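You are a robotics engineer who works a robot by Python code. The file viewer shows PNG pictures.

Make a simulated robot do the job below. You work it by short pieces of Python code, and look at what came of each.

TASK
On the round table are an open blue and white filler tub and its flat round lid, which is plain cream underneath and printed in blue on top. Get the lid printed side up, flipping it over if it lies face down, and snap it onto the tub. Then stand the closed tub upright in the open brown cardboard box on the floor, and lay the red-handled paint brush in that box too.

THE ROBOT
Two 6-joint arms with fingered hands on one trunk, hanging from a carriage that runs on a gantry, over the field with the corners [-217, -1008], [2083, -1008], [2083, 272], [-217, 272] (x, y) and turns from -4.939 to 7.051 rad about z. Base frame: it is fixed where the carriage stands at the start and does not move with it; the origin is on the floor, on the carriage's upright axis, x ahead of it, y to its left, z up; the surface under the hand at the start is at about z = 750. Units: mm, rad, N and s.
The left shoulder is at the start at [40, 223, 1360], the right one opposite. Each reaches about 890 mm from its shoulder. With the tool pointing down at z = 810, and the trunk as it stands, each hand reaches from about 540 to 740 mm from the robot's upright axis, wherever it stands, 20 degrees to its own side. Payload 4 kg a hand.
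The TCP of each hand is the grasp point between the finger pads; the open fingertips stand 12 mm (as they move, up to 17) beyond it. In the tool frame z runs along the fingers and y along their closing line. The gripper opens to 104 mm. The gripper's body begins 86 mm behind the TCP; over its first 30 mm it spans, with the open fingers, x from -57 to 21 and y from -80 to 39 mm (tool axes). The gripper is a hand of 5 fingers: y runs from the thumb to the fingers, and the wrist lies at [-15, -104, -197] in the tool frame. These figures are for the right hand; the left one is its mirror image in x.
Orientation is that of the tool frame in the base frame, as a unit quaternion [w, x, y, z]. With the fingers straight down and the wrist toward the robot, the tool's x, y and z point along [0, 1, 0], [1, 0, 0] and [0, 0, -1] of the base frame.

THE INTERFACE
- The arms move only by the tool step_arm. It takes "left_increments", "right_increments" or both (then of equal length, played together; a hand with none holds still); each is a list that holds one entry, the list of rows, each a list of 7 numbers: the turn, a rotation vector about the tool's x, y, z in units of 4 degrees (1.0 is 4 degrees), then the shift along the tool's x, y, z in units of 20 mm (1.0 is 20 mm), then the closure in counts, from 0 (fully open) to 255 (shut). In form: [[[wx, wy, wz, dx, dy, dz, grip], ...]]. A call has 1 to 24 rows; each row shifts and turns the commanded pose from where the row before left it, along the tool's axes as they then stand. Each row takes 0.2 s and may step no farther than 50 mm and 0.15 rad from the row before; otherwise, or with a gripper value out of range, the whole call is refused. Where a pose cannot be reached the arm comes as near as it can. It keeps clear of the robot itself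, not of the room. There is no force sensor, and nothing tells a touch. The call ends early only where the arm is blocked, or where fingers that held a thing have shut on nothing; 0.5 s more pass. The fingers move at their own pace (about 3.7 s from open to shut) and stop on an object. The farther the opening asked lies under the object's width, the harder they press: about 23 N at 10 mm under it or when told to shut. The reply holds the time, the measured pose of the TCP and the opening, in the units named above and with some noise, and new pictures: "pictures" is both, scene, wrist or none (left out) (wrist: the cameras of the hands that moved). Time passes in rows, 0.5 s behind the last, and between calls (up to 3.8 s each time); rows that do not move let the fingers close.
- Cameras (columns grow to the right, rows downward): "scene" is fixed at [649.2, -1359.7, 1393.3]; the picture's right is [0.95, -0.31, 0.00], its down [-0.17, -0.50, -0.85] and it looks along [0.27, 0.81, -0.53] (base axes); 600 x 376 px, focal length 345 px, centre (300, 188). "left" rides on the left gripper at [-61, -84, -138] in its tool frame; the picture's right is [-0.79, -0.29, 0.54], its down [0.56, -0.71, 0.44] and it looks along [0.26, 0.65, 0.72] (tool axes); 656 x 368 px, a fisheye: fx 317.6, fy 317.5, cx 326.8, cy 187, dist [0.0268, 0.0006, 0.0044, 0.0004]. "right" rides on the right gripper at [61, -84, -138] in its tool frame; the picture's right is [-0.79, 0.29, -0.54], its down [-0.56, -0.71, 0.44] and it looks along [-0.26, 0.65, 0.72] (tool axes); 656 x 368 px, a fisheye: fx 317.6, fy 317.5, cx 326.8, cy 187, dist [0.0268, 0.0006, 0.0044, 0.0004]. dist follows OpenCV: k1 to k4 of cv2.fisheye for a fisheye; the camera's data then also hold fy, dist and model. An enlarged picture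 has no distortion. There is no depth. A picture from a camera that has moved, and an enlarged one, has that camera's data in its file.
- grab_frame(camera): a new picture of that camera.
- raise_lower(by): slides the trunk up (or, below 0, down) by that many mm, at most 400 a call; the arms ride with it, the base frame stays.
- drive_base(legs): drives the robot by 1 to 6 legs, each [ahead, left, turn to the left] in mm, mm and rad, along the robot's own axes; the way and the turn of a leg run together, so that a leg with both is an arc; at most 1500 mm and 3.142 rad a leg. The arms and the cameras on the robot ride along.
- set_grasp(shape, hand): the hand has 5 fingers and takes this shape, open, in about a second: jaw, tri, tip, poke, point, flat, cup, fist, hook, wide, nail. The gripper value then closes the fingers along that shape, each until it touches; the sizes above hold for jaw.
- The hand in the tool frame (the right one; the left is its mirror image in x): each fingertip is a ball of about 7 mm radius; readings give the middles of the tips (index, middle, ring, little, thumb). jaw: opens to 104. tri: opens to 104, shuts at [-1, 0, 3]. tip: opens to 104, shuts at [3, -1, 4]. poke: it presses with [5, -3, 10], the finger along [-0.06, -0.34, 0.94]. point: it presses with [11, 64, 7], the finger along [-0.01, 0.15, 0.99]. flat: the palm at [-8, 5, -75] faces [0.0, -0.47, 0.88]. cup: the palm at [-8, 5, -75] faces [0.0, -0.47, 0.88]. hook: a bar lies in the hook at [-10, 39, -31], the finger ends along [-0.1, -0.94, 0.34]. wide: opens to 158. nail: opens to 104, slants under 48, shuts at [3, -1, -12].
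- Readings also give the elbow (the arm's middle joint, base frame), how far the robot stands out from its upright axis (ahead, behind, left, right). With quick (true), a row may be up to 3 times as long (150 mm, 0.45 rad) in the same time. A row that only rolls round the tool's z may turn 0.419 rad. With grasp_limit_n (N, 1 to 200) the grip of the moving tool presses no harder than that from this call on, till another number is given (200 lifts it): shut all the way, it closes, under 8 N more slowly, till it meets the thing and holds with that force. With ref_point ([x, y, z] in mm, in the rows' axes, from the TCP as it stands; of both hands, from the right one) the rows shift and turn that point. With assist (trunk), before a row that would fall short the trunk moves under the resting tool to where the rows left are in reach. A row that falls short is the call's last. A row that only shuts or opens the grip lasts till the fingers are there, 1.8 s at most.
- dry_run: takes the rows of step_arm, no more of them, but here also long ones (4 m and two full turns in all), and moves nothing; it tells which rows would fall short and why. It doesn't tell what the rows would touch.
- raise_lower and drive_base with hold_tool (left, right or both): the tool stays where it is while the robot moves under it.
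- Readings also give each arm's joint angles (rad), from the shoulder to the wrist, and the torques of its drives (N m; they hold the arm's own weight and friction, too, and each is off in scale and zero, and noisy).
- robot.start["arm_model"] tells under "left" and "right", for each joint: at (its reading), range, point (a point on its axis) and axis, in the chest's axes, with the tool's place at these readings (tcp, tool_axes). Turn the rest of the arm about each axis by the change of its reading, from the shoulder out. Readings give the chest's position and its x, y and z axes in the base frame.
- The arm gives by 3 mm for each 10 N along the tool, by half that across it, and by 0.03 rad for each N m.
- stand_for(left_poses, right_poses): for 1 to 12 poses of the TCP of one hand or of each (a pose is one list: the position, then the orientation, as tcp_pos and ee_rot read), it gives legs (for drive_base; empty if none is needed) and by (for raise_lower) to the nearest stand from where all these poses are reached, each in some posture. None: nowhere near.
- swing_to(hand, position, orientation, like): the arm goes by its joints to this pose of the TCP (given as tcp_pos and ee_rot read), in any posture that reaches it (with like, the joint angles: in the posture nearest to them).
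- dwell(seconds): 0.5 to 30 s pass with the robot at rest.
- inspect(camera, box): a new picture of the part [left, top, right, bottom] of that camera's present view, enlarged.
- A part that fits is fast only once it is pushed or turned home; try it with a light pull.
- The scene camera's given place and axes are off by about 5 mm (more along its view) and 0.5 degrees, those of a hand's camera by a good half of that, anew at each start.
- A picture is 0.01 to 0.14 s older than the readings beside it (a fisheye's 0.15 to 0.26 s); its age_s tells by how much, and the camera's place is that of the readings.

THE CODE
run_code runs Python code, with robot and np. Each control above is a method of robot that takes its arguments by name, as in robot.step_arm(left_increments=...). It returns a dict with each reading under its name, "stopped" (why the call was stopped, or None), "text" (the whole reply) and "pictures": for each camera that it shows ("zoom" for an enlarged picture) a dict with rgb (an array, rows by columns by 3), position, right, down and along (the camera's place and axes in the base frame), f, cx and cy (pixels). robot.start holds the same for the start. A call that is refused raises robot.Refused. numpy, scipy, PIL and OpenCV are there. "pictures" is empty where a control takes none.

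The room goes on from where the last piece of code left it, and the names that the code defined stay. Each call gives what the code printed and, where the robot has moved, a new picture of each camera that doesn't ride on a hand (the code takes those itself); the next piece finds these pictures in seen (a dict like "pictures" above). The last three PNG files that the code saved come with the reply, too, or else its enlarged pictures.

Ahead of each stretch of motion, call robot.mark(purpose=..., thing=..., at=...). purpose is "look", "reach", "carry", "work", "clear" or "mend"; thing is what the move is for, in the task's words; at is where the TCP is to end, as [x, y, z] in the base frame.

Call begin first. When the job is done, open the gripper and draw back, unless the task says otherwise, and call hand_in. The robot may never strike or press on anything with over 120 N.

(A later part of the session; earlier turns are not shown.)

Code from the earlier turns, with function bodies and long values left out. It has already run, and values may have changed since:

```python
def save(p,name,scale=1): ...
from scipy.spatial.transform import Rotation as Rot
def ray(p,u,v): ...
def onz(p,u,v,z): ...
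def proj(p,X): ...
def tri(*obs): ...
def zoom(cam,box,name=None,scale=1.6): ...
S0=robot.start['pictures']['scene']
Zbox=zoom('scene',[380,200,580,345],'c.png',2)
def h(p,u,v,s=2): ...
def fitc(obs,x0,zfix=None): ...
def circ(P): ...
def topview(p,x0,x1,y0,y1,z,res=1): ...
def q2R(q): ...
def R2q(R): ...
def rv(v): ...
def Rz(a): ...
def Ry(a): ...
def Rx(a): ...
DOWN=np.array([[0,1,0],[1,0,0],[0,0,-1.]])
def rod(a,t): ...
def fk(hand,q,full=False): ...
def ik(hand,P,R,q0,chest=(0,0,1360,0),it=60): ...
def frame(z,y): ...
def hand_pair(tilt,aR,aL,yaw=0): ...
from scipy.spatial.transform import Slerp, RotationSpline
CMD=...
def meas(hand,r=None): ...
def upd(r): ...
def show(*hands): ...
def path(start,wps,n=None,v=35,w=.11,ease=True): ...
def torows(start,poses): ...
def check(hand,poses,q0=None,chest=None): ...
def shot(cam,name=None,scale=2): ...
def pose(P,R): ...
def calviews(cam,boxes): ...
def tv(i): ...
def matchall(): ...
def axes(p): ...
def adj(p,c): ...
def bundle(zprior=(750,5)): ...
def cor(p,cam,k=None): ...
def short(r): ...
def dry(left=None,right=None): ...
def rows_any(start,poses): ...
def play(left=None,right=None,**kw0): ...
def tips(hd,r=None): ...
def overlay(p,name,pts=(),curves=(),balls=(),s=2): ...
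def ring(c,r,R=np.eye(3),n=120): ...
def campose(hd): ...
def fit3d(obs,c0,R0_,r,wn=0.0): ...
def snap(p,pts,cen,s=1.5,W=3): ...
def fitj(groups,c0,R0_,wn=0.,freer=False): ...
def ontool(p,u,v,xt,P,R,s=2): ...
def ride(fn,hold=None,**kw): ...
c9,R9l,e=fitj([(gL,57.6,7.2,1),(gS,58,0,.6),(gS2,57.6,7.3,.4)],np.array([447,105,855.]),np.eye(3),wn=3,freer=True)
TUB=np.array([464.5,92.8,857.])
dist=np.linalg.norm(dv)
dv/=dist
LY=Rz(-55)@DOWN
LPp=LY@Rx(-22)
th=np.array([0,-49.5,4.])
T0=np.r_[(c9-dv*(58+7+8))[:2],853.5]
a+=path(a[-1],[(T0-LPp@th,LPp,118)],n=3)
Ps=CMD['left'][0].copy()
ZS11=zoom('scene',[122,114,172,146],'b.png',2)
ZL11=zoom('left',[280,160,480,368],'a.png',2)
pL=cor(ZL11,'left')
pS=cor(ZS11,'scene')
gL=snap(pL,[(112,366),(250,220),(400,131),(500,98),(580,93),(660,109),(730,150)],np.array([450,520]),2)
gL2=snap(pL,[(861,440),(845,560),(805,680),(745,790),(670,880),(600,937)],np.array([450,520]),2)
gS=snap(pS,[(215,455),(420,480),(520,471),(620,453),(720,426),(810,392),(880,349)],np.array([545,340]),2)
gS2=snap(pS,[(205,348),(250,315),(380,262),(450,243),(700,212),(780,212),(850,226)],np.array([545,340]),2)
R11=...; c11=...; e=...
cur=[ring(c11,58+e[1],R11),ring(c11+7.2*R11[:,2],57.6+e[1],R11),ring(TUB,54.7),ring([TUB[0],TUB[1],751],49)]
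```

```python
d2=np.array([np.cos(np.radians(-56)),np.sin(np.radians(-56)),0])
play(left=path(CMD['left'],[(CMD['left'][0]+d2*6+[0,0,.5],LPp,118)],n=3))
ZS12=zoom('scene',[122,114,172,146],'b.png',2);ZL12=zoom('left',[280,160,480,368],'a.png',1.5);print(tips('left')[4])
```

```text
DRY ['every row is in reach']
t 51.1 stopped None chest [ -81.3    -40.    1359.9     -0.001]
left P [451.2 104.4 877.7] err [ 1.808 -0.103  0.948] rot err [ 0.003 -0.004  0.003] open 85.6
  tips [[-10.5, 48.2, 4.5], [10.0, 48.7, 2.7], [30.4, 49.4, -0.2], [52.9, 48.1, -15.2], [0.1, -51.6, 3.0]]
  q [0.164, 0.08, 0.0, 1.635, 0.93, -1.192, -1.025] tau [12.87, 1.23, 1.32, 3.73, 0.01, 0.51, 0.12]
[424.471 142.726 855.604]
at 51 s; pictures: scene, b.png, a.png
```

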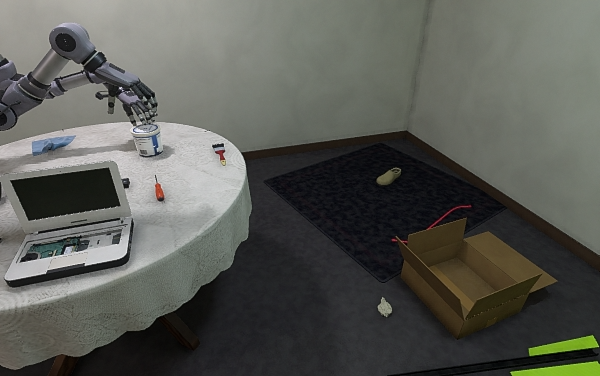

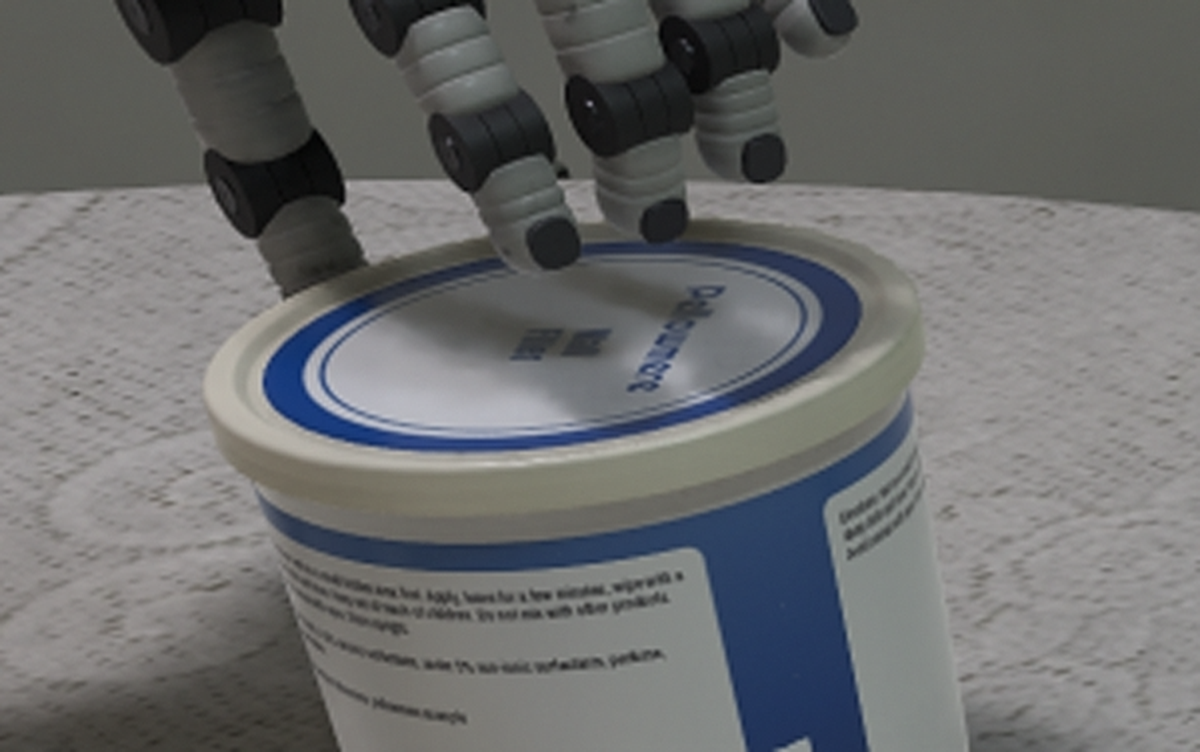

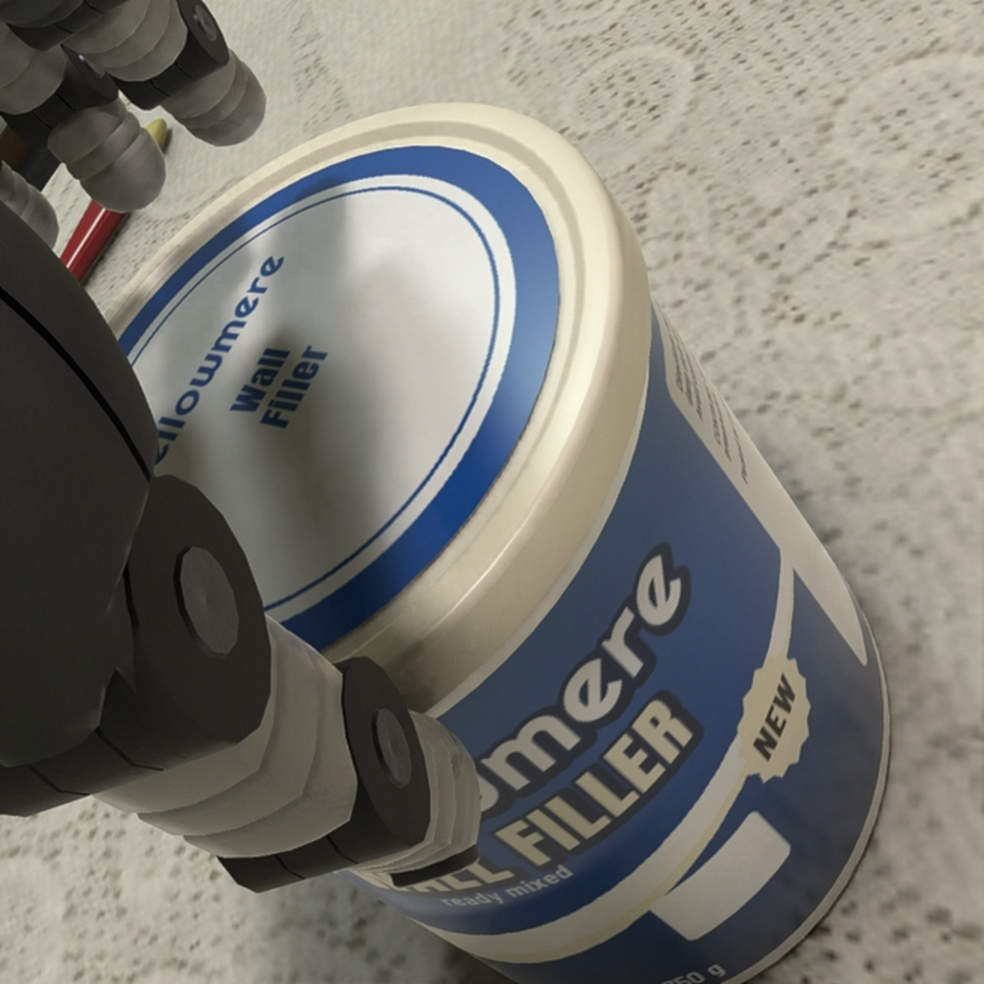

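```python
PC=np.r_[TUB[:2]+1.6*LY[:2,1],871.5]
robot.mark(purpose='work',thing='lid',at=[float(PC[0]),float(PC[1]),868.0])
th=np.array([0.1,-51.6,3.]);t0=CMD['left'][0]+LPp@th;Rm=LY@Rx(-12)
a=path(CMD['left'],[(t0-d2*2+[0,0,18]-Rm@th,Rm,118),(PC+[0,0,5],LY,118)],n=6)
print([ (round(float(np.linalg.norm((p+r@th-TUB)[:2]))),round((p+r@th)[2])) for p,r,g in a])
a+=[(PC+[0,0,d],LY,118) for d in (0,-4,-8,-11,-14,-14)]
play(left=a);print(tips('left'))
ZS13=zoom('scene',[122,114,172,146],'b.png',2)
```

```text
[(66, 860), (67, 868), (67, 873), (63, 876), (55, 875), (50, 874)]
DRY ['every row is in reach']
t 54.0 stopped None chest [ -81.     -40.    1360.1     -0.001]
left P [469.5  89.3 870.9] err [ 4.082 -2.189 13.4  ] rot err [-0.007 -0.011  0.003] open 84.4
  tips [[-10.5, 48.2, 4.5], [10.7, 46.7, 3.9], [30.4, 49.4, -0.2], [52.9, 48.1, -15.2], [-1.4, -53.4, 3.1]]
  q [0.346, -0.129, 0.0, 1.478, 0.4, -1.417, -0.918] tau [1.49, 2.9, 1.49, -2.84, -1.69, 0.78, -0.34]
[[488.722  43.82  866.928]
 [505.182  57.261 867.608]
 [522.797  66.429 871.83 ]
 [540.282  80.558 886.917]
 [437.636 132.123 867.156]]
at 54 s; pictures: scene, b.png
```

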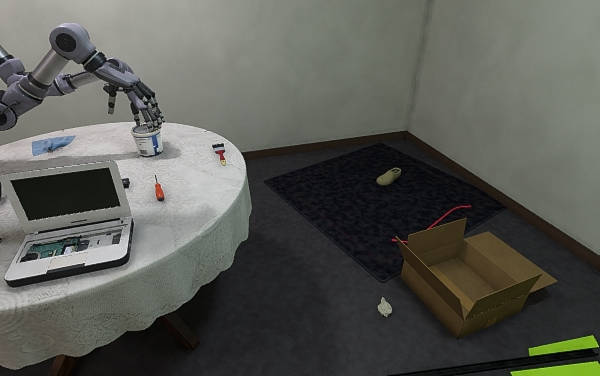

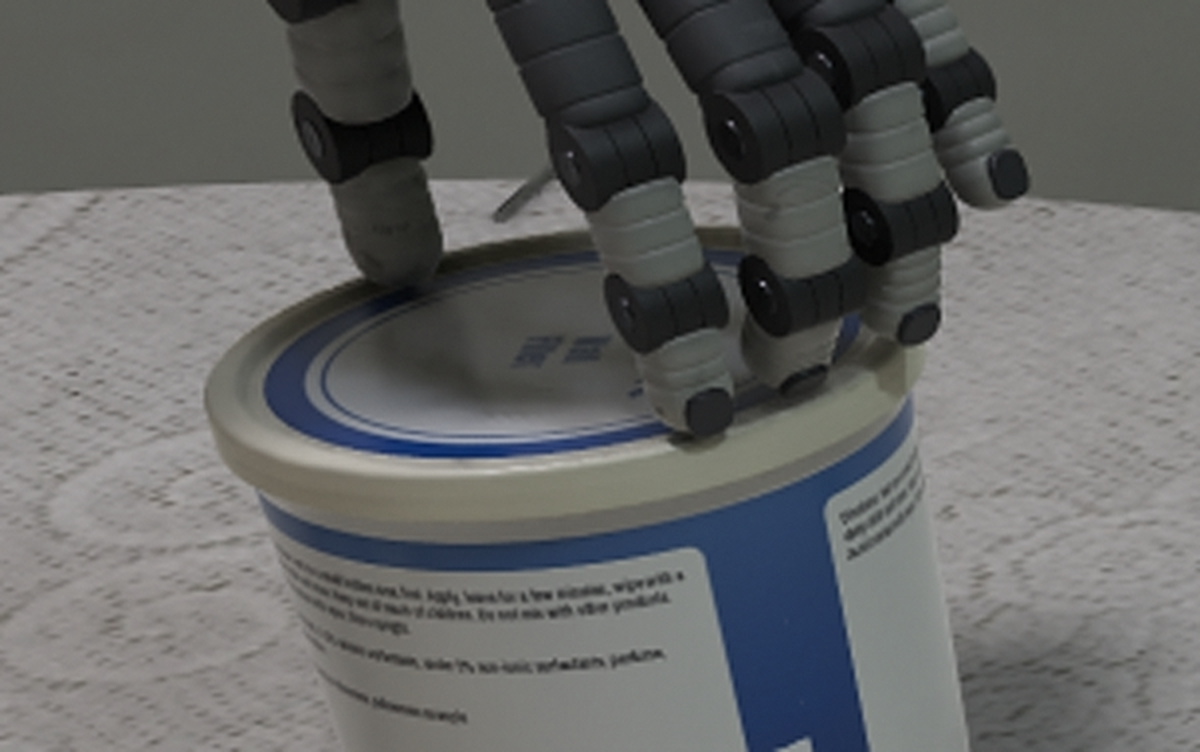

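```python
play(left=[(PC+[-1,.5,d],LY,118) for d in (-17,-20)]);print(tips('left'))
ZS14=zoom('scene',[122,114,172,146],'b.png',2)
def prof(p,u,v0,v1):
    g=np.asarray(p['rgb']).astype(float);b=(g[v0:v1,u-4:u+5,2]-g[v0:v1,u-4:u+5,0]).mean(1);return b
for p in (ZS12,ZS13,ZS14):
    b=prof(p,225,210,240);b=np.clip(b-b.max()*.3,0,None);b2=np.clip(prof(p,225,262,295)-15,0,None);print((b*np.arange(210,240)).sum()/b.sum(),(b2*np.arange(262,295)).sum()/b2.sum())
```

```text
DRY ['every row is in reach']
t 54.9 stopped None chest [ -81.     -39.7   1360.2     -0.001]
left P [467.6  89.4 871.4] err [ 3.182 -2.589 19.9  ] rot err [-0.008 -0.015  0.003] open 81.9
  tips [[-10.5, 48.2, 4.5], [10.3, 48.3, 3.4], [30.4, 49.4, -0.2], [52.9, 48.1, -15.2], [0.2, -51.1, 1.8]]
  q [0.34, -0.129, 0.0, 1.485, 0.4, -1.415, -0.918] tau [-3.58, 4.28, 1.4, -5.94, -1.82, 1.34, -0.66]
[[486.84   43.917 867.545]
 [503.884  55.824 868.809]
 [520.893  66.531 872.582]
 [538.311  80.67  887.736]
 [438.365 131.272 868.832]]
221.53423003966202 278.85646958011995
224.7374697443769 278.76162790697674
224.6815355655696 278.66547085201796
at 55 s; pictures: scene, b.png
```

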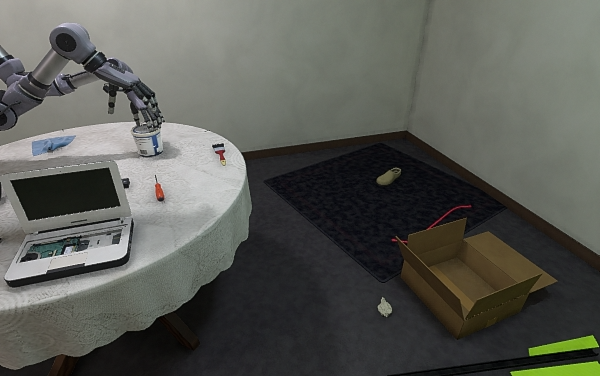

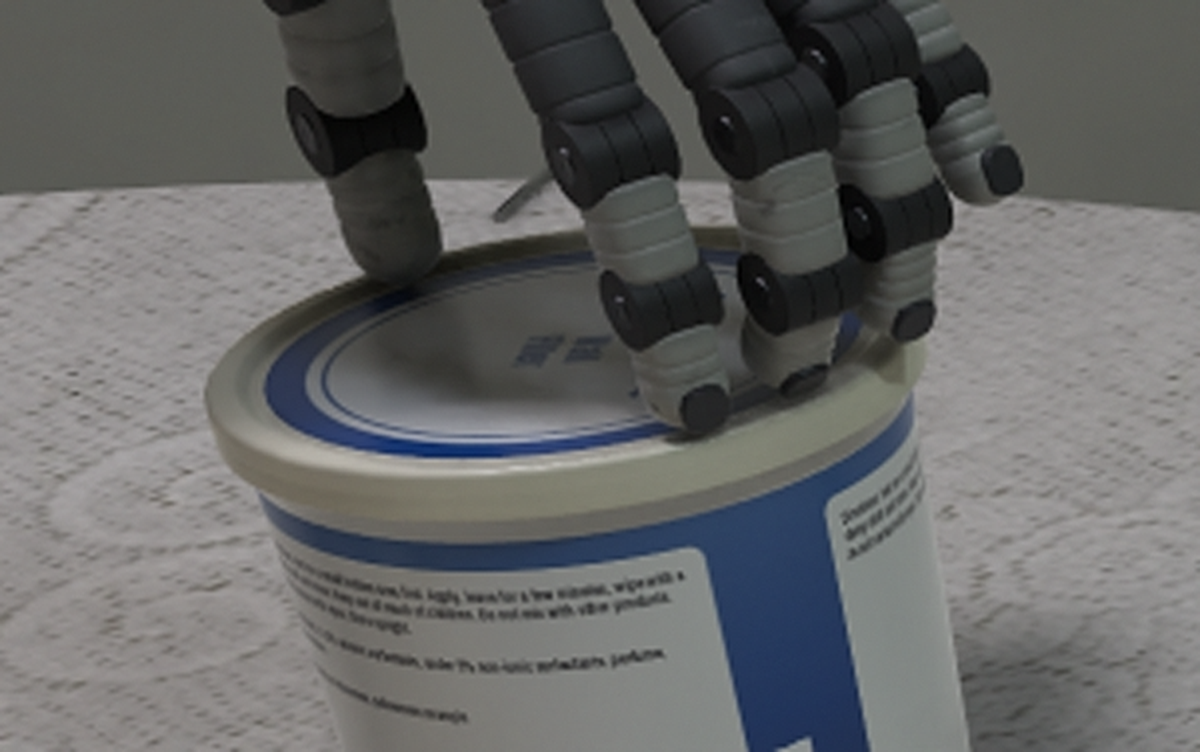

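```python
LG=LY@Rx(-10);PG=np.r_[TUB[:2]+[0.5,-.5]+3*LY[:2,1]-2*LY[:2,0],838.5]
robot.mark(purpose='reach',thing='tub',at=[float(x) for x in PG])
a=[(PC+[0,0,-8],LY,118),(PC+[0,0,4],LY,118)]
a+=[(p,r,0) for p,r,g in path(a[-1],[(np.r_[PG[:2],879],LG,0)],n=8)]
a+=path(a[-1],[(PG,LG,0)],n=5)
play(left=a)
ZS15=zoom('scene',[122,114,172,146],'b.png',2);ZL15=zoom('left',[250,120,480,368],'a.png',1.5)
p=ZS15;b=prof(p,225,210,240);b=np.clip(b-b.max()*.3,0,None);b2=np.clip(prof(p,225,262,295)-15,0,None);print((b*np.arange(210,240)).sum()/b.sum(),(b2*np.arange(262,295)).sum()/b2.sum())
```

```text
DRY ['every row is in reach']
t 58.4 stopped None chest [ -81.7    -39.7   1358.9     -0.001]
left P [465.3  91.8 839.8] err [0.218 3.105 1.3  ] rot err [0.006 0.003 0.005] open 157.3
  tips [[-14.1, 85.5, -16.5], [10.3, 86.3, -16.2], [33.8, 86.1, -20.4], [60.0, 78.7, -40.1], [-0.7, -85.0, -14.8]]
  q [0.276, -0.054, 0.0, 1.449, 0.618, -1.251, -1.007] tau [12.89, -4.33, 1.38, 2.28, 0.27, 1.18, 0.06]
221.85425764192144 275.6905417814509
at 58 s; pictures: scene, b.png, a.png
```

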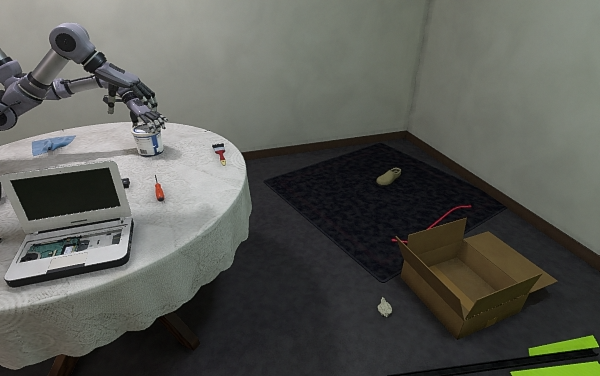

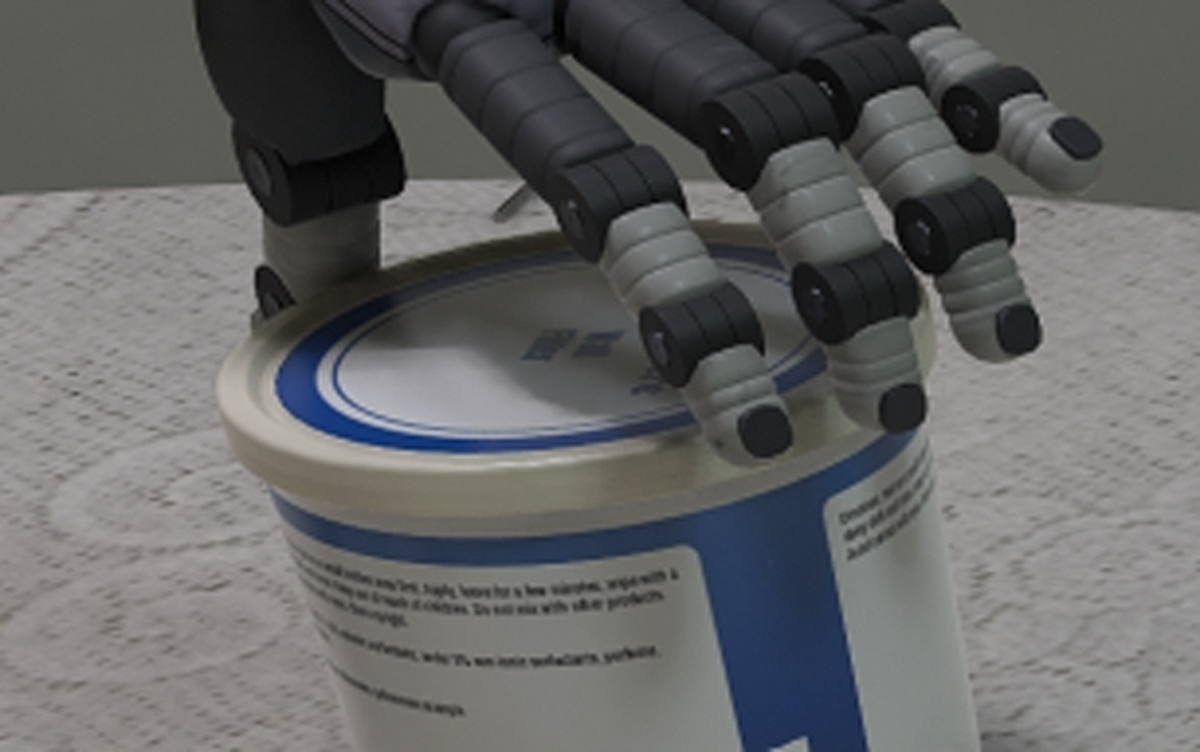

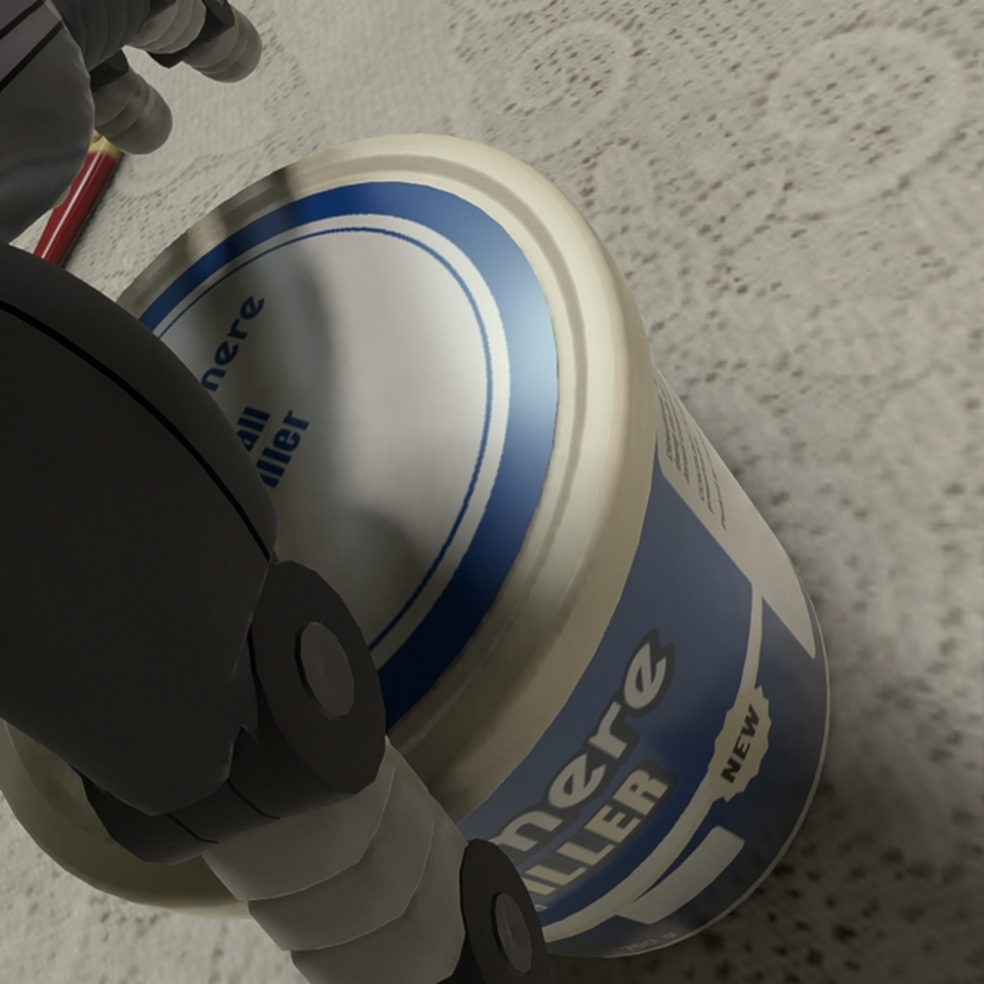

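```python
PG2=PG-3*LY[:,1]+[0,0,-1]+1*LY[:,0]
play(left=[(p,r,255) for p,r,g in path(CMD['left'],[(PG2,LG,255)],n=3)]+[(PG2,LG,255)],grasp_limit_n=200)
print(tips('left'))
ZS16=zoom('scene',[115,112,180,160],'b.png',2);ZL16=zoom('left',[250,120,480,368],'a.png',1.5)
```

```text
DRY ['every row is in reach']
t 61.0 stopped None chest [ -81.4    -40.2   1358.8     -0.002]
left P [464.7  90.  840.5] err [ 0.519 -1.726  3.   ] rot err [0.003 0.004 0.003] open 135.1
  tips [[-12.2, 64.5, 0.8], [9.8, 63.2, 1.8], [30.7, 58.8, 0.9], [55.0, 54.3, -17.6], [-1.8, -85.6, -14.1]]
  q [0.274, -0.051, 0.0, 1.454, 0.625, -1.253, -1.007] tau [12.1, -0.1, 1.22, 2.8, -0.22, 0.64, -0.06]
[[491.418  30.895 850.621]
 [508.764  44.471 849.388]
 [523.267  60.175 849.506]
 [538.8    80.36  866.949]
 [413.277 159.891 839.942]]
at 61 s; pictures: scene, b.png, a.png
```

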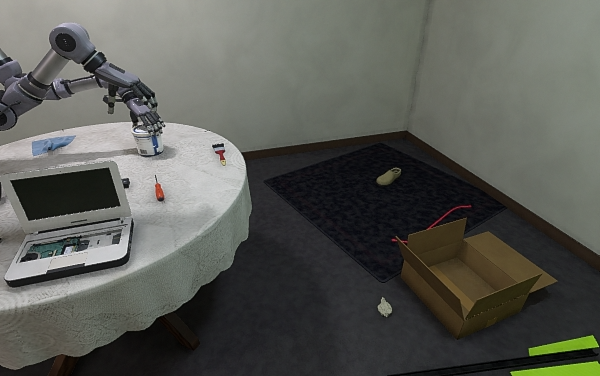

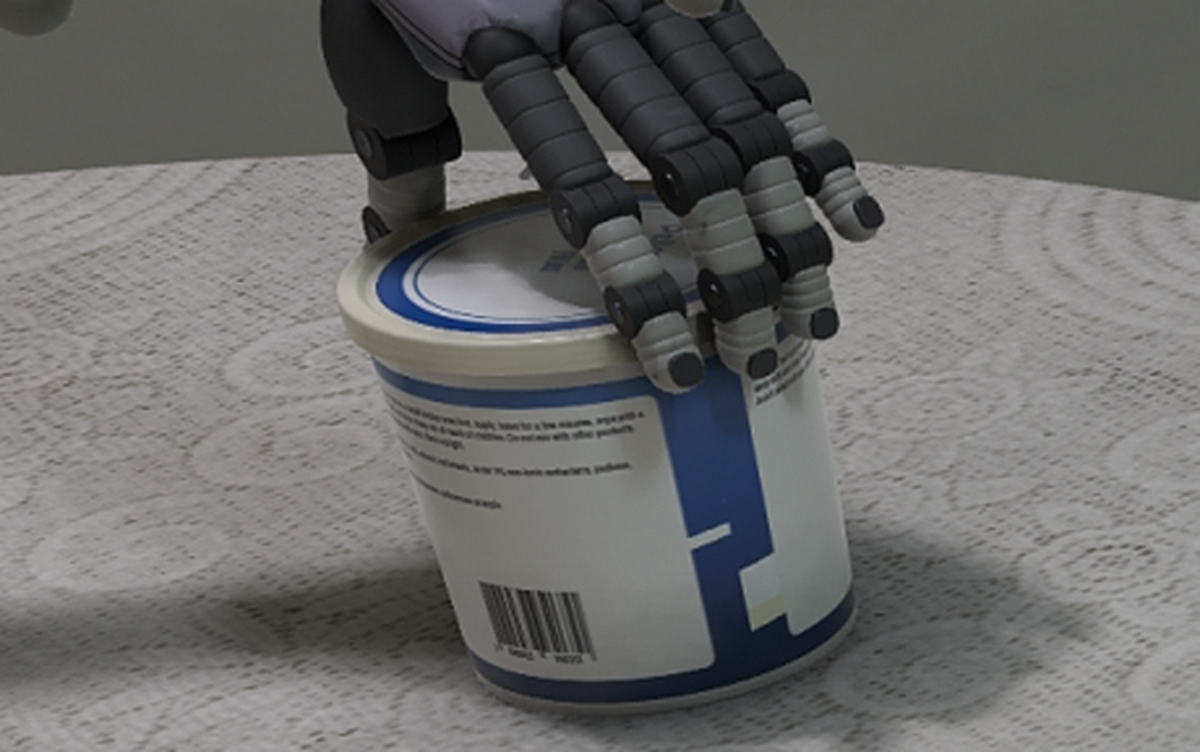

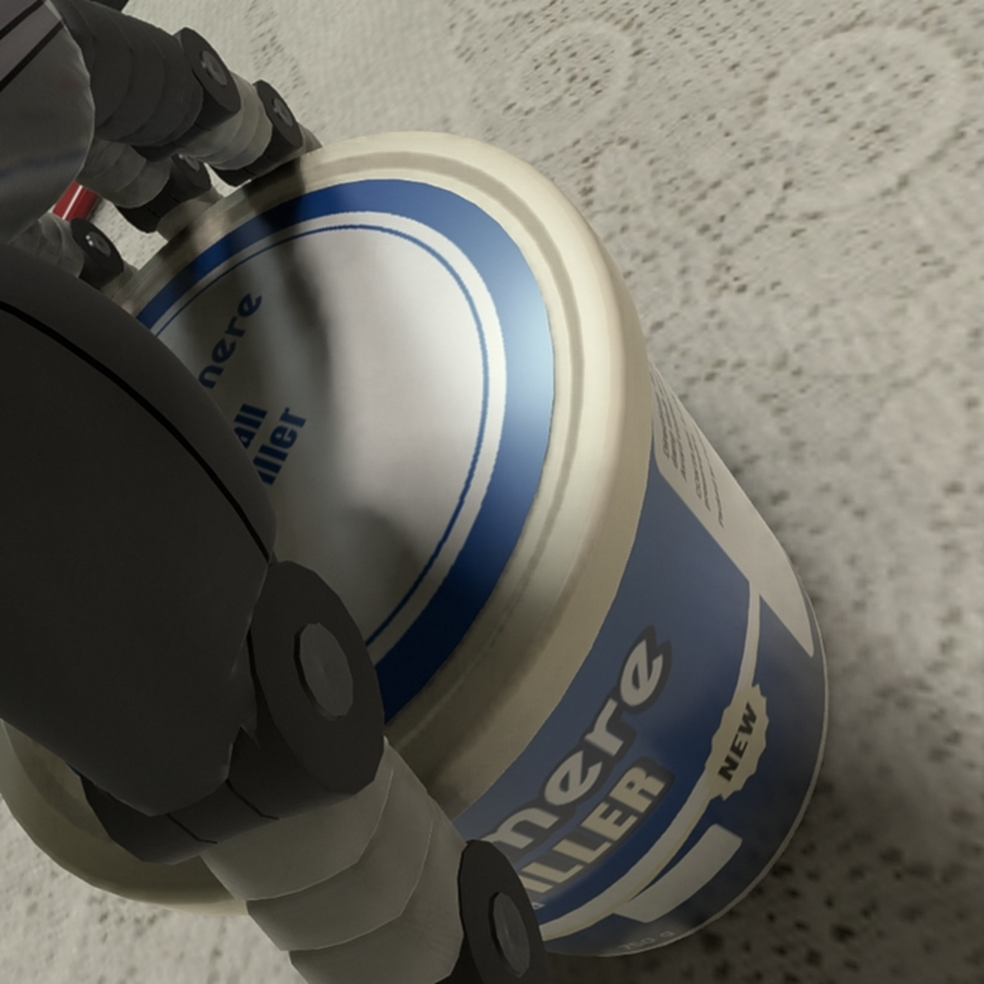

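```python
Pl,Rlq=meas('left');pf=cor(ZL16,'left')
for nm,a,b in [('th MP',(325,668),(367,145)),('th IP',(512,940),(372,232)),('idx PIP',(208,68),(567,215)),('idx DIP',(284,118),(618,308))]:
    X,e=tri(h(pf,*a,1.5),h(cor(ZS16,'scene'),*b));print(nm,Rlq.T@(X-Pl),LY.T@(X-Pl),e)
robot.mark(purpose='work',thing='lid',at=[float(x) for x in PG2+[0,0,14]])
play(left=[(PG2+[0,0,d],LG,255) for d in (2,6,10,14,14)])
ZS17=zoom('scene',[115,112,180,160],'b.png',2);ZL17=zoom('left',[250,120,480,368],'a.png',1.5)
```

```text
th MP [-15.58  -47.761 -53.022] [-15.676 -55.988 -44.213] [0.31533002738710264, 0.3153300273871376]
th IP [-12.272 -68.855 -26.967] [-12.449 -72.387 -14.965] [0.16627492018959797, 0.16627492018945866]
idx PIP [-18.849  49.636 -41.274] [-18.674  42.002 -49.088] [0.05934418086483596, 0.059344180864959475]
idx DIP [-18.338  57.862 -17.08 ] [-18.159  54.195 -26.63 ] [0.3778428526684608, 0.37784285266851325]
DRY ['every row is in reach']
t 62.5 stopped None chest [ -80.7    -39.6   1359.9     -0.002]
left P [465.5  90.8 852.4] err [ 1.319 -0.926  0.9  ] rot err [0.001 0.003 0.003] open 121.2
  tips [[-12.1, 58.6, 3.7], [10.3, 58.7, 3.4], [31.1, 56.0, 0.0], [54.6, 50.0, -16.0], [-1.3, -79.5, -10.0]]
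  q [0.274, -0.051, 0.0, 1.492, 0.618, -1.285, -0.984] tau [14.05, -0.07, 1.18, 3.44, -0.49, 0.45, -0.06]
at 62 s; pictures: scene, b.png, a.png
```

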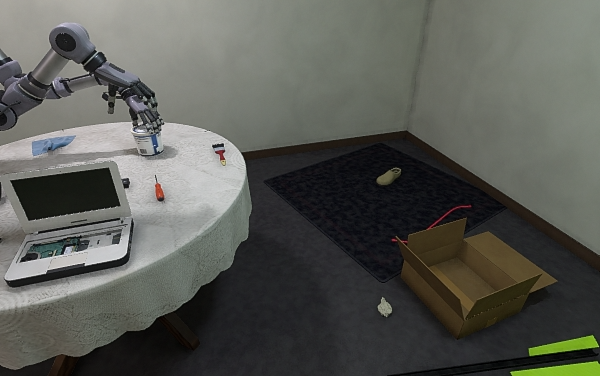

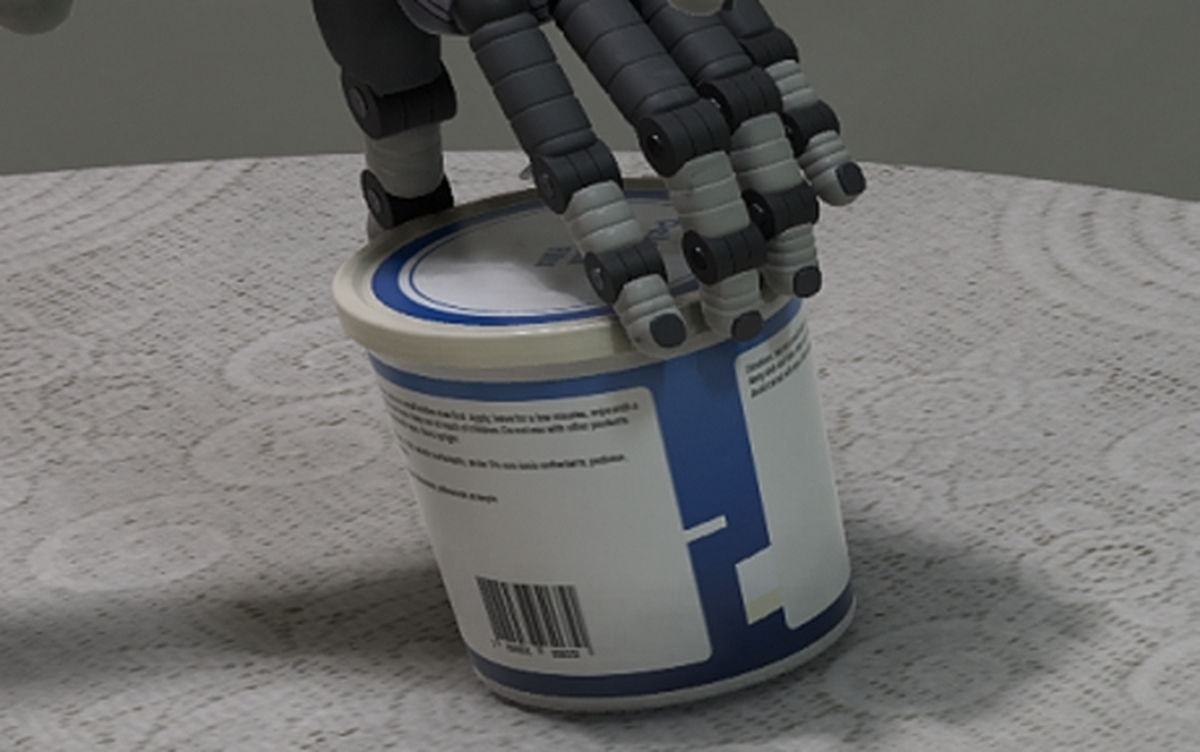

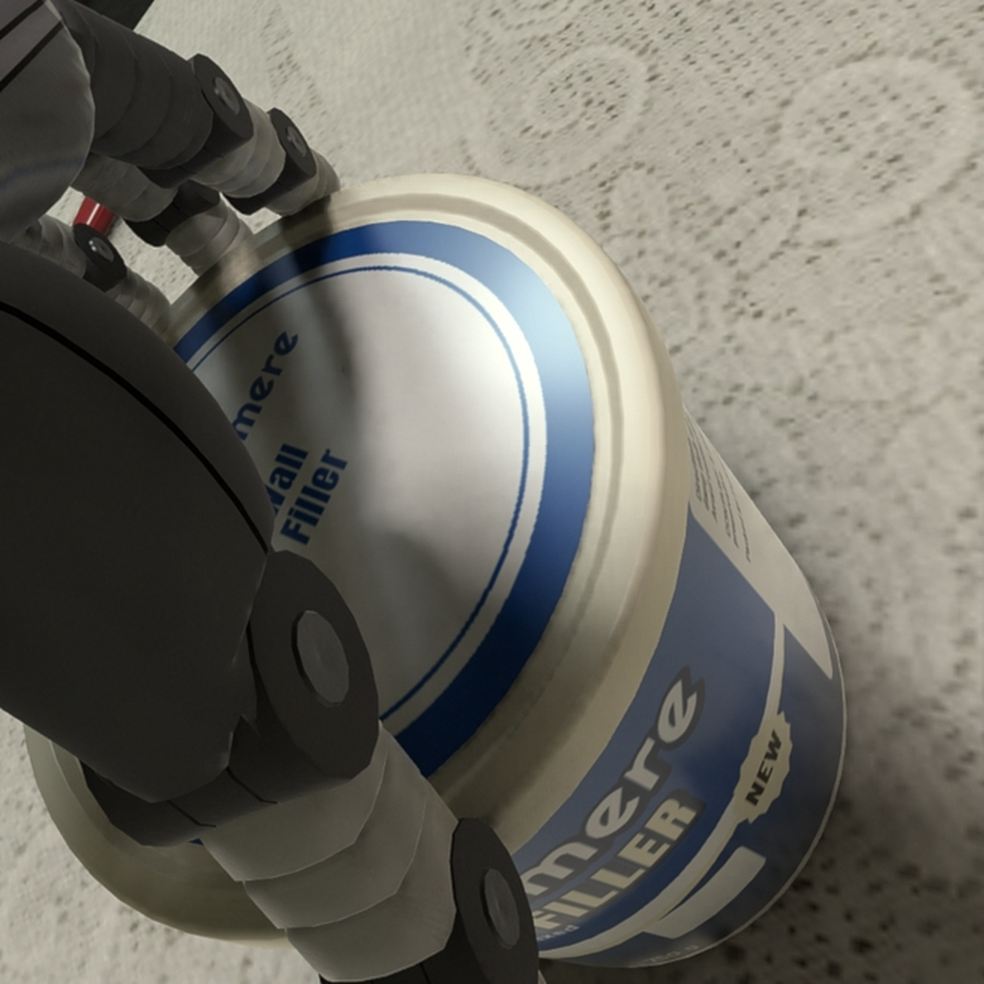

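```python
pb=cor(Zbox,'scene')
B={k:onz(*h(pb,*q),0) for k,q in dict(a=(483,724),b=(189,398),c=(808,579)).items()};B['d']=B['b']+B['c']-B['a'];print(B,onz(*h(pb,480,297),5))
def above(p,u,v,X):
    o,d=ray(*h(p,u,v));t=((X-o)[:2]@d[:2])/(d[:2]@d[:2]);return o+t*d
for k,q in dict(a=(521,624),b=(208,309),c=(855,482),d=(512,204)).items(): print(k,above(pb,*q,B[k]))
def onplane(p,u,v,X,n):
    o,d=ray(*h(p,u,v));return o+d*((X-o)@n)/(d@n)
ex=(B['c']-B['a']);ex/=np.linalg.norm(ex);ey=(B['b']-B['a']);ey/=np.linalg.norm(ey);print(ex,ey)
print('W flap',onplane(pb,495,513,B['a'],ey),onplane(pb,164,187,B['b'],ey))
print('S flap',onplane(pb,585,516,B['a'],ex),onplane(pb,924,380,B['c'],ex))
print('N flap',onplane(pb,229,182,B['b'],ex),onplane(pb,531,92,B['d'],ex))
print('E flap',onplane(pb,1004,420,B['c'],ey),onplane(pb,643,162,B['d'],ey))
for e in (0.035,.1,.2,.3,.4,.5,.6,.8,1.0):
    pts=fk('left',[0,0,0,e,0,0,0],True)[2];print(e,pts[4]-pts[1],np.linalg.norm(pts[4]-pts[1]),pts[2]-pts[1],pts[3]-pts[1])
S1=cor(S0,'scene')
for q in [(408,137),(600,270),(500,200),(385,376),(600,352),(384,306)]: print(q,onz(S1,*q,0))
ZRbox=zoom('right',[265,45,395,170],'a.png',1.5);Za=zoom('scene',[0,10,200,170],'b.png',2)
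```

```text
{'a': array([1634.145, -671.174,    0.   ]), 'b': array([1598.876, -258.71 ,    0.   ]), 'c': array([2031.106, -639.255,    0.   ]), 'd': array([1995.837, -226.791,    0.   ])} [1990.663 -229.673    5.   ]
a [1633.567 -670.358  133.455]
b [1598.372 -258.278  126.051]
c [2030.246 -637.627  131.237]
d [1996.028 -227.015  136.628]
[0.997 0.08  0.   ] [-0.085  0.996  0.   ]
W flap [1547.886 -678.55   308.918] [1510.035 -266.306  314.031]
S flap [1635.306 -685.617  281.947] [2031.85  -648.502  269.666]
N flap [1598.08  -248.808  284.269] [1994.297 -207.63   274.307]
E flap [2229.661 -622.277  130.03 ] [2189.296 -210.248  134.472]
0.035 [  10.776   62.539 -653.926] 656.9983757525744 [  30.255   -0.053 -344.138] [   3.482   -0.018 -443.966]
0.1 [  30.938   62.538 -654.538] 658.2458314142167 [  30.255   -0.053 -344.138] [  10.023   -0.018 -445.494]
0.2 [  61.923   62.538 -652.919] 658.8233946971429 [  30.255   -0.053 -344.138] [  20.243   -0.018 -447.007]
0.3 [  92.591   62.538 -648.215] 657.773781851525 [  30.255   -0.053 -344.138] [  30.563   -0.018 -447.493]
0.4 [ 122.636   62.538 -640.472] 655.0997102030459 [  30.255   -0.053 -344.138] [  40.88    -0.018 -446.946]
0.5 [ 151.758   62.538 -629.769] 650.8081053447623 [  30.255   -0.053 -344.138] [  51.09    -0.018 -445.372]
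0.6 [ 179.666   62.539 -616.213] 644.9100905005157 [  30.255   -0.053 -344.138] [  61.093   -0.018 -442.786]
0.8 [ 230.74    62.541 -581.106] 628.3602066668675 [  30.255   -0.053 -344.138] [  80.076   -0.018 -434.693]
1.0 [ 273.821   62.543 -536.552] 605.6222394262537 [  30.255   -0.053 -344.138] [  97.074   -0.017 -422.99 ]
(408, 137) [2717.388 1389.809    0.   ]
(600, 270) [2692.098 -557.765    0.   ]
(500, 200) [2709.098  178.777    0.   ]
(385, 376) [1237.379 -718.014    0.   ]
(600, 352) [2188.726 -914.376    0.   ]
(384, 306) [1412.312 -404.814    0.   ]
at 62 s; pictures: a.png, b.png
```

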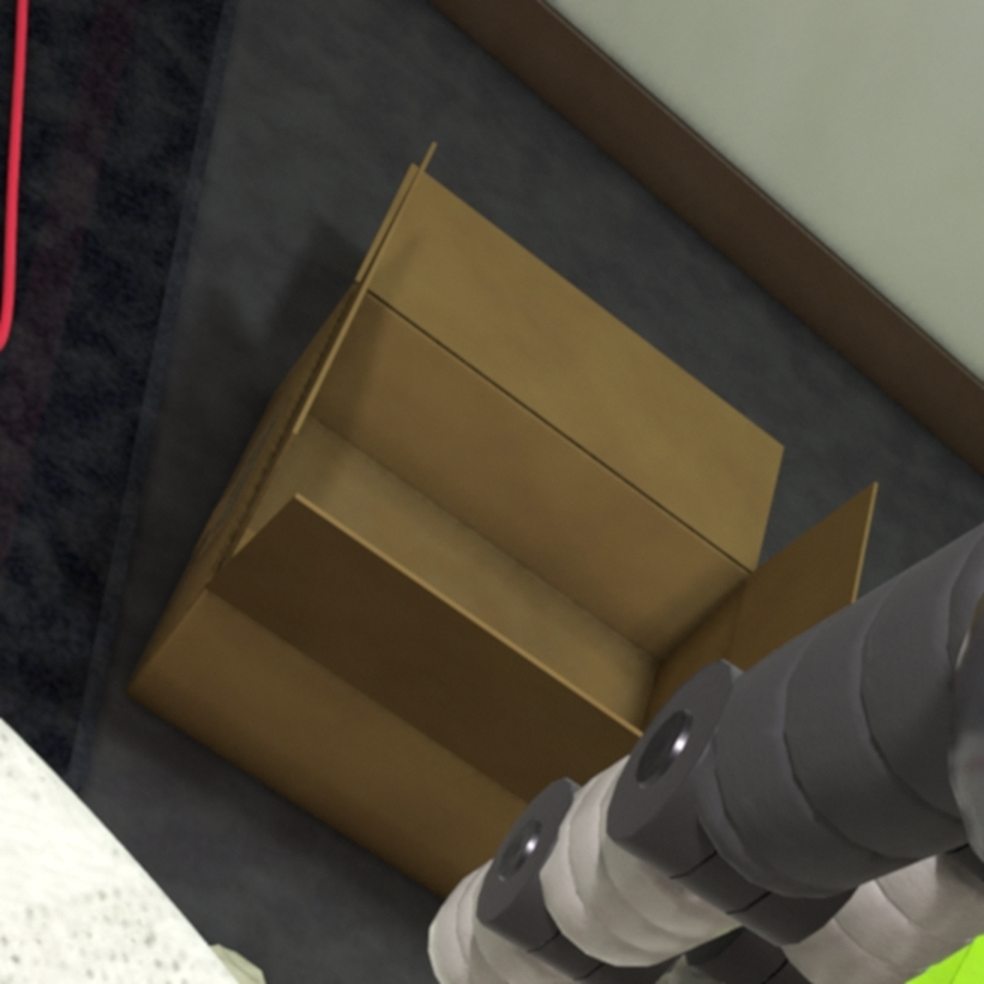

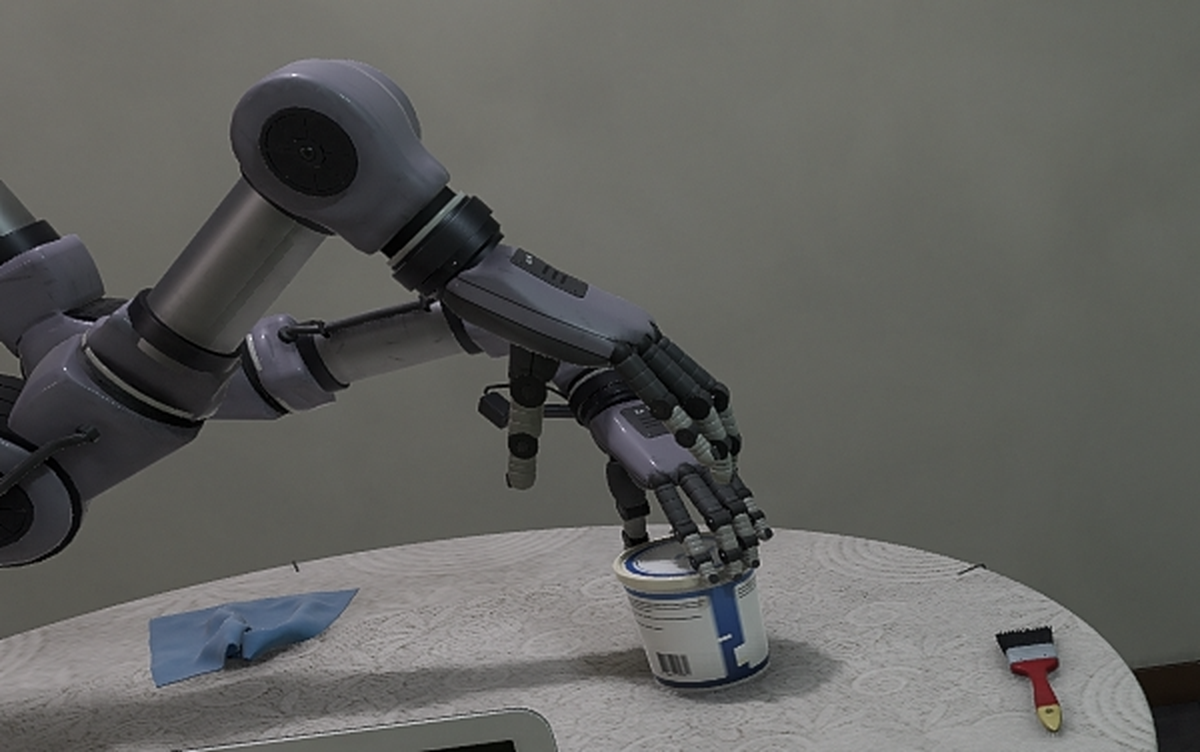

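```python
def handpts(o,hand='left'):
    f=(o-104)/53.
    L=lambda a,b:np.array(a)+(np.array(b,float)-a)*f
    ch=[[((0,-28,-92),17),((-2,-34,-68),16),(L((-3,-39,-47),(-3,-48,-53)),12),(L((-2,-51,-18),(-3,-69,-27)),9),(L((0,-59,2),(0,-85,-14.5)),7.5)],
        [((-13,22,-80),11),(L((-11,46,-39),(-13,58,-50)),9),(L((-11,54,-15),(-14,74,-30)),8),(L((-11,58,3),(-14,85,-16)),7.5)],
        [((10,25,-78),11),(L((10,58,-42),(10,66,-54)),9),(L((10,61,-14),(10,80,-32)),8),(L((10,59,4),(10,86,-16)),7.5)],
        [((30,22,-80),11),(L((31,52,-43),(33,62,-55)),9),(L((31,59,0),(34,86,-20)),7.5)],
        [((47,18,-83),11),(L((51,36,-50),(54,50,-63)),9),(L((55,55,-18),(60,79,-40)),7.5)],
        [((-8,15,-84),13),((-5,-40,-112),18)],[((15,18,-84),13),((15,-40,-112),20)],[((42,12,-86),13),((35,-40,-112),18)],
        [((15,-55,-132),34),((15,-75,-158),36)],[((-61,-84,-138),20),((-20,-62,-138),10)]]
    out=[]
    for c in ch:
        for (a,ra),(b,rb) in zip(c,c[1:]):
            for t in np.linspace(0,1,6): out.append(np.r_[np.array(a)*(1-t)+np.array(b)*t,ra*(1-t)+rb*t])
    out.append([15,-104,-197,65]);out=np.array(out)
    if hand=='right':out[:,0]*=-1
    return out
def sdtub(X,c,z0=750):
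    r=np.linalg.norm(X[:,:2]-c[:2],axis=1);z=X[:,2]-z0
    def box(dr,dz): return np.hypot(np.maximum(dr,0),np.maximum(dz,0))+np.minimum(np.maximum(dr,dz),0)
    return np.minimum(box(r-(49+5.3*np.clip(z,0,107)/107),np.abs(z-53.5)-53.5),box(r-58.3,np.abs(z-106.2)-3.9))
def clear_tub(p,r,o,c,z0=750):
    H=handpts(o);X=p+H[:,:3]@r.T;d=sdtub(X,c,z0)-H[:,3];return round(float(d.min()),1),int(d.argmin())//6,round(float((X[:,2]-H[:,3]).min()-z0))
def side(psi,phi):
    a=np.radians(psi);f=np.radians(phi);return frame([np.cos(a)*np.cos(f),np.sin(a)*np.cos(f),-np.sin(f)],[-np.sin(a),np.cos(a),0])
TUB2=np.array([466.5,94.5,750])
print('now-ish',clear_tub(np.array([465.3,91.8,839.8]),LG,157,TUB2))
PSI,PHI=-77,17;RS=side(PSI,PHI);fw=np.array([np.cos(np.radians(PSI)),np.sin(np.radians(PSI)),0])
for uu in (0,4,8,12):
    Pg=TUB2+[0,0,64]-fw*uu+RS[:,1]*4;o=[]
    for op in (157,125,115,110,105,100):
        H=handpts(op);d=sdtub(Pg+H[:,:3]@RS.T,TUB2)-H[:,3]
        o.append((op,[round(float(d[a*6:b*6].min())) for a,b in ((0,2),(2,4),(4,5),(5,7),(7,10),(10,12),(12,14),(14,17))]))
    print(uu,o,clear_tub(Pg,RS,104,TUB2)[2])
Pg=TUB2+[0,0,64]-fw*7+RS[:,1]*4
sl=lambda A,B,t:Slerp([0,1],Rot.from_matrix([A,B]))(t).as_matrix()
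st=(CMD['left'][0],LG,0)
a=path(st,[(np.array([463,110,878]),sl(LG,RS,.25),0),(Pg-fw*45+[0,0,45],sl(LG,RS,.7),0),(Pg-fw*35+[0,0,10],RS,0)])
check('left',a+[(Pg,RS,0)]);print([clear_tub(p,r,157,TUB2) for p,r,g in a]);dry(left=a+[(Pg,RS,0),(Pg+[0,0,60],RS,0)])
```

```text
now-ish (-1.3, 2, 82)
0 [(157, [1, 1, 6, 12, 19, 25, 32, 10]), (125, [-5, -6, 3, 4, 15, 16, 21, 10]), (115, [-7, -9, 1, 1, 9, 11, 16, 10]), (110, [-8, -11, 0, -1, 7, 8, 13, 10]), (105, [-9, -12, -1, -3, 4, 6, 10, 10]), (100, [-9, -14, -3, -4, 2, 3, 8, 10])] 9
4 [(157, [4, 4, 9, 14, 22, 29, 36, 14]), (125, [-2, -4, 6, 6, 15, 18, 24, 14]), (115, [-3, -7, 4, 3, 10, 12, 19, 14]), (110, [-4, -9, 2, 1, 7, 10, 16, 14]), (105, [-5, -10, 1, -1, 4, 7, 13, 14]), (100, [-6, -12, -1, -3, 2, 4, 10, 14])] 9
8 [(157, [7, 7, 12, 16, 26, 32, 39, 17]), (125, [2, -2, 8, 8, 16, 19, 27, 17]), (115, [0, -5, 6, 4, 10, 14, 21, 17]), (110, [-1, -6, 5, 2, 8, 11, 18, 17]), (105, [-2, -8, 3, 0, 5, 8, 15, 17]), (100, [-3, -10, 2, -2, 2, 5, 12, 17])] 9
12 [(157, [11, 10, 16, 19, 29, 36, 43, 21]), (125, [5, 1, 11, 10, 17, 21, 29, 21]), (115, [3, -2, 9, 6, 11, 15, 24, 21]), (110, [2, -4, 7, 4, 8, 12, 21, 21]), (105, [1, -6, 6, 2, 5, 9, 18, 21]), (100, [0, -8, 5, -1, 3, 6, 15, 21])] 9
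left 17 rows; max err 0.000 min margin 0.374 max dq 0.10 min wrist z 857 min elbow z 1032 [ 0.192  0.162  0.     1.09   1.697 -0.728 -0.345]
[(9.7, 2, 97), (17.5, 2, 104), (24.1, 2, 109), (28.3, 2, 110), (30.4, 2, 109), (33.1, 2, 106), (36.3, 2, 103), (39.3, 2, 100), (38.1, 9, 97), (37.7, 9, 95), (37.9, 9, 92), (36.6, 6, 80), (34.8, 6, 65), (33.7, 2, 48), (30.7, 2, 30), (29.7, 2, 21)]
DRY ['every row is in reach']
at 62 s; pictures: scene
```

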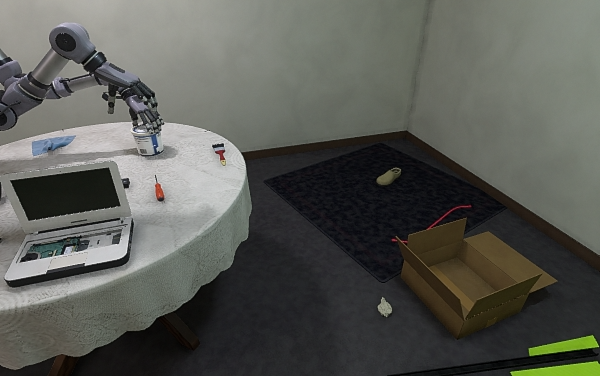

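```python
Pg=TUB2+[0,0,64]-fw*10+RS[:,1]*1.5
robot.mark(purpose='reach',thing='tub',at=[float(x) for x in Pg])
a=[st]+path(st,[(np.array([463,108,874]),sl(LG,RS,.25),0),(Pg-fw*35+[0,0,38],sl(LG,RS,.7),0),(Pg-fw*25+[0,0,7],RS,0)],n=15)
print([clear_tub(p,r,157,TUB2) for p,r,g in a])
play(left=a)
ZS18=zoom('scene',[105,105,190,165],'b.png',2);ZL18=zoom('left',[230,100,500,368],'a.png',1.5)
```

```text
[(6.0, 2, 94), (9.5, 2, 97), (16.4, 2, 102), (22.0, 2, 106), (25.2, 2, 106), (27.3, 2, 104), (30.0, 2, 101), (32.8, 2, 97), (32.2, 9, 93), (30.3, 9, 89), (30.3, 9, 86), (28.8, 6, 77), (27.3, 6, 61), (27.5, 5, 44), (28.1, 2, 27), (27.3, 2, 18)]
DRY ['every row is in reach']
t 67.4 stopped None chest [ -80.8    -39.4   1359.8     -0.002]
left P [459.6 127.6 820.1] err [-0.488 -1.34  -0.9  ] rot err [0.004 0.    0.004] open 157.7
  tips [[-13.7, 84.4, -17.0], [9.7, 85.6, -16.1], [34.2, 85.9, -18.7], [60.1, 78.1, -40.1], [-0.2, -85.5, -15.3]]
  q [0.154, 0.216, 0.0, 1.147, 1.721, -0.738, -0.311] tau [10.86, 5.41, 1.02, 3.9, 0.31, -0.35, 0.04]
at 67 s; pictures: scene, b.png, a.png
```

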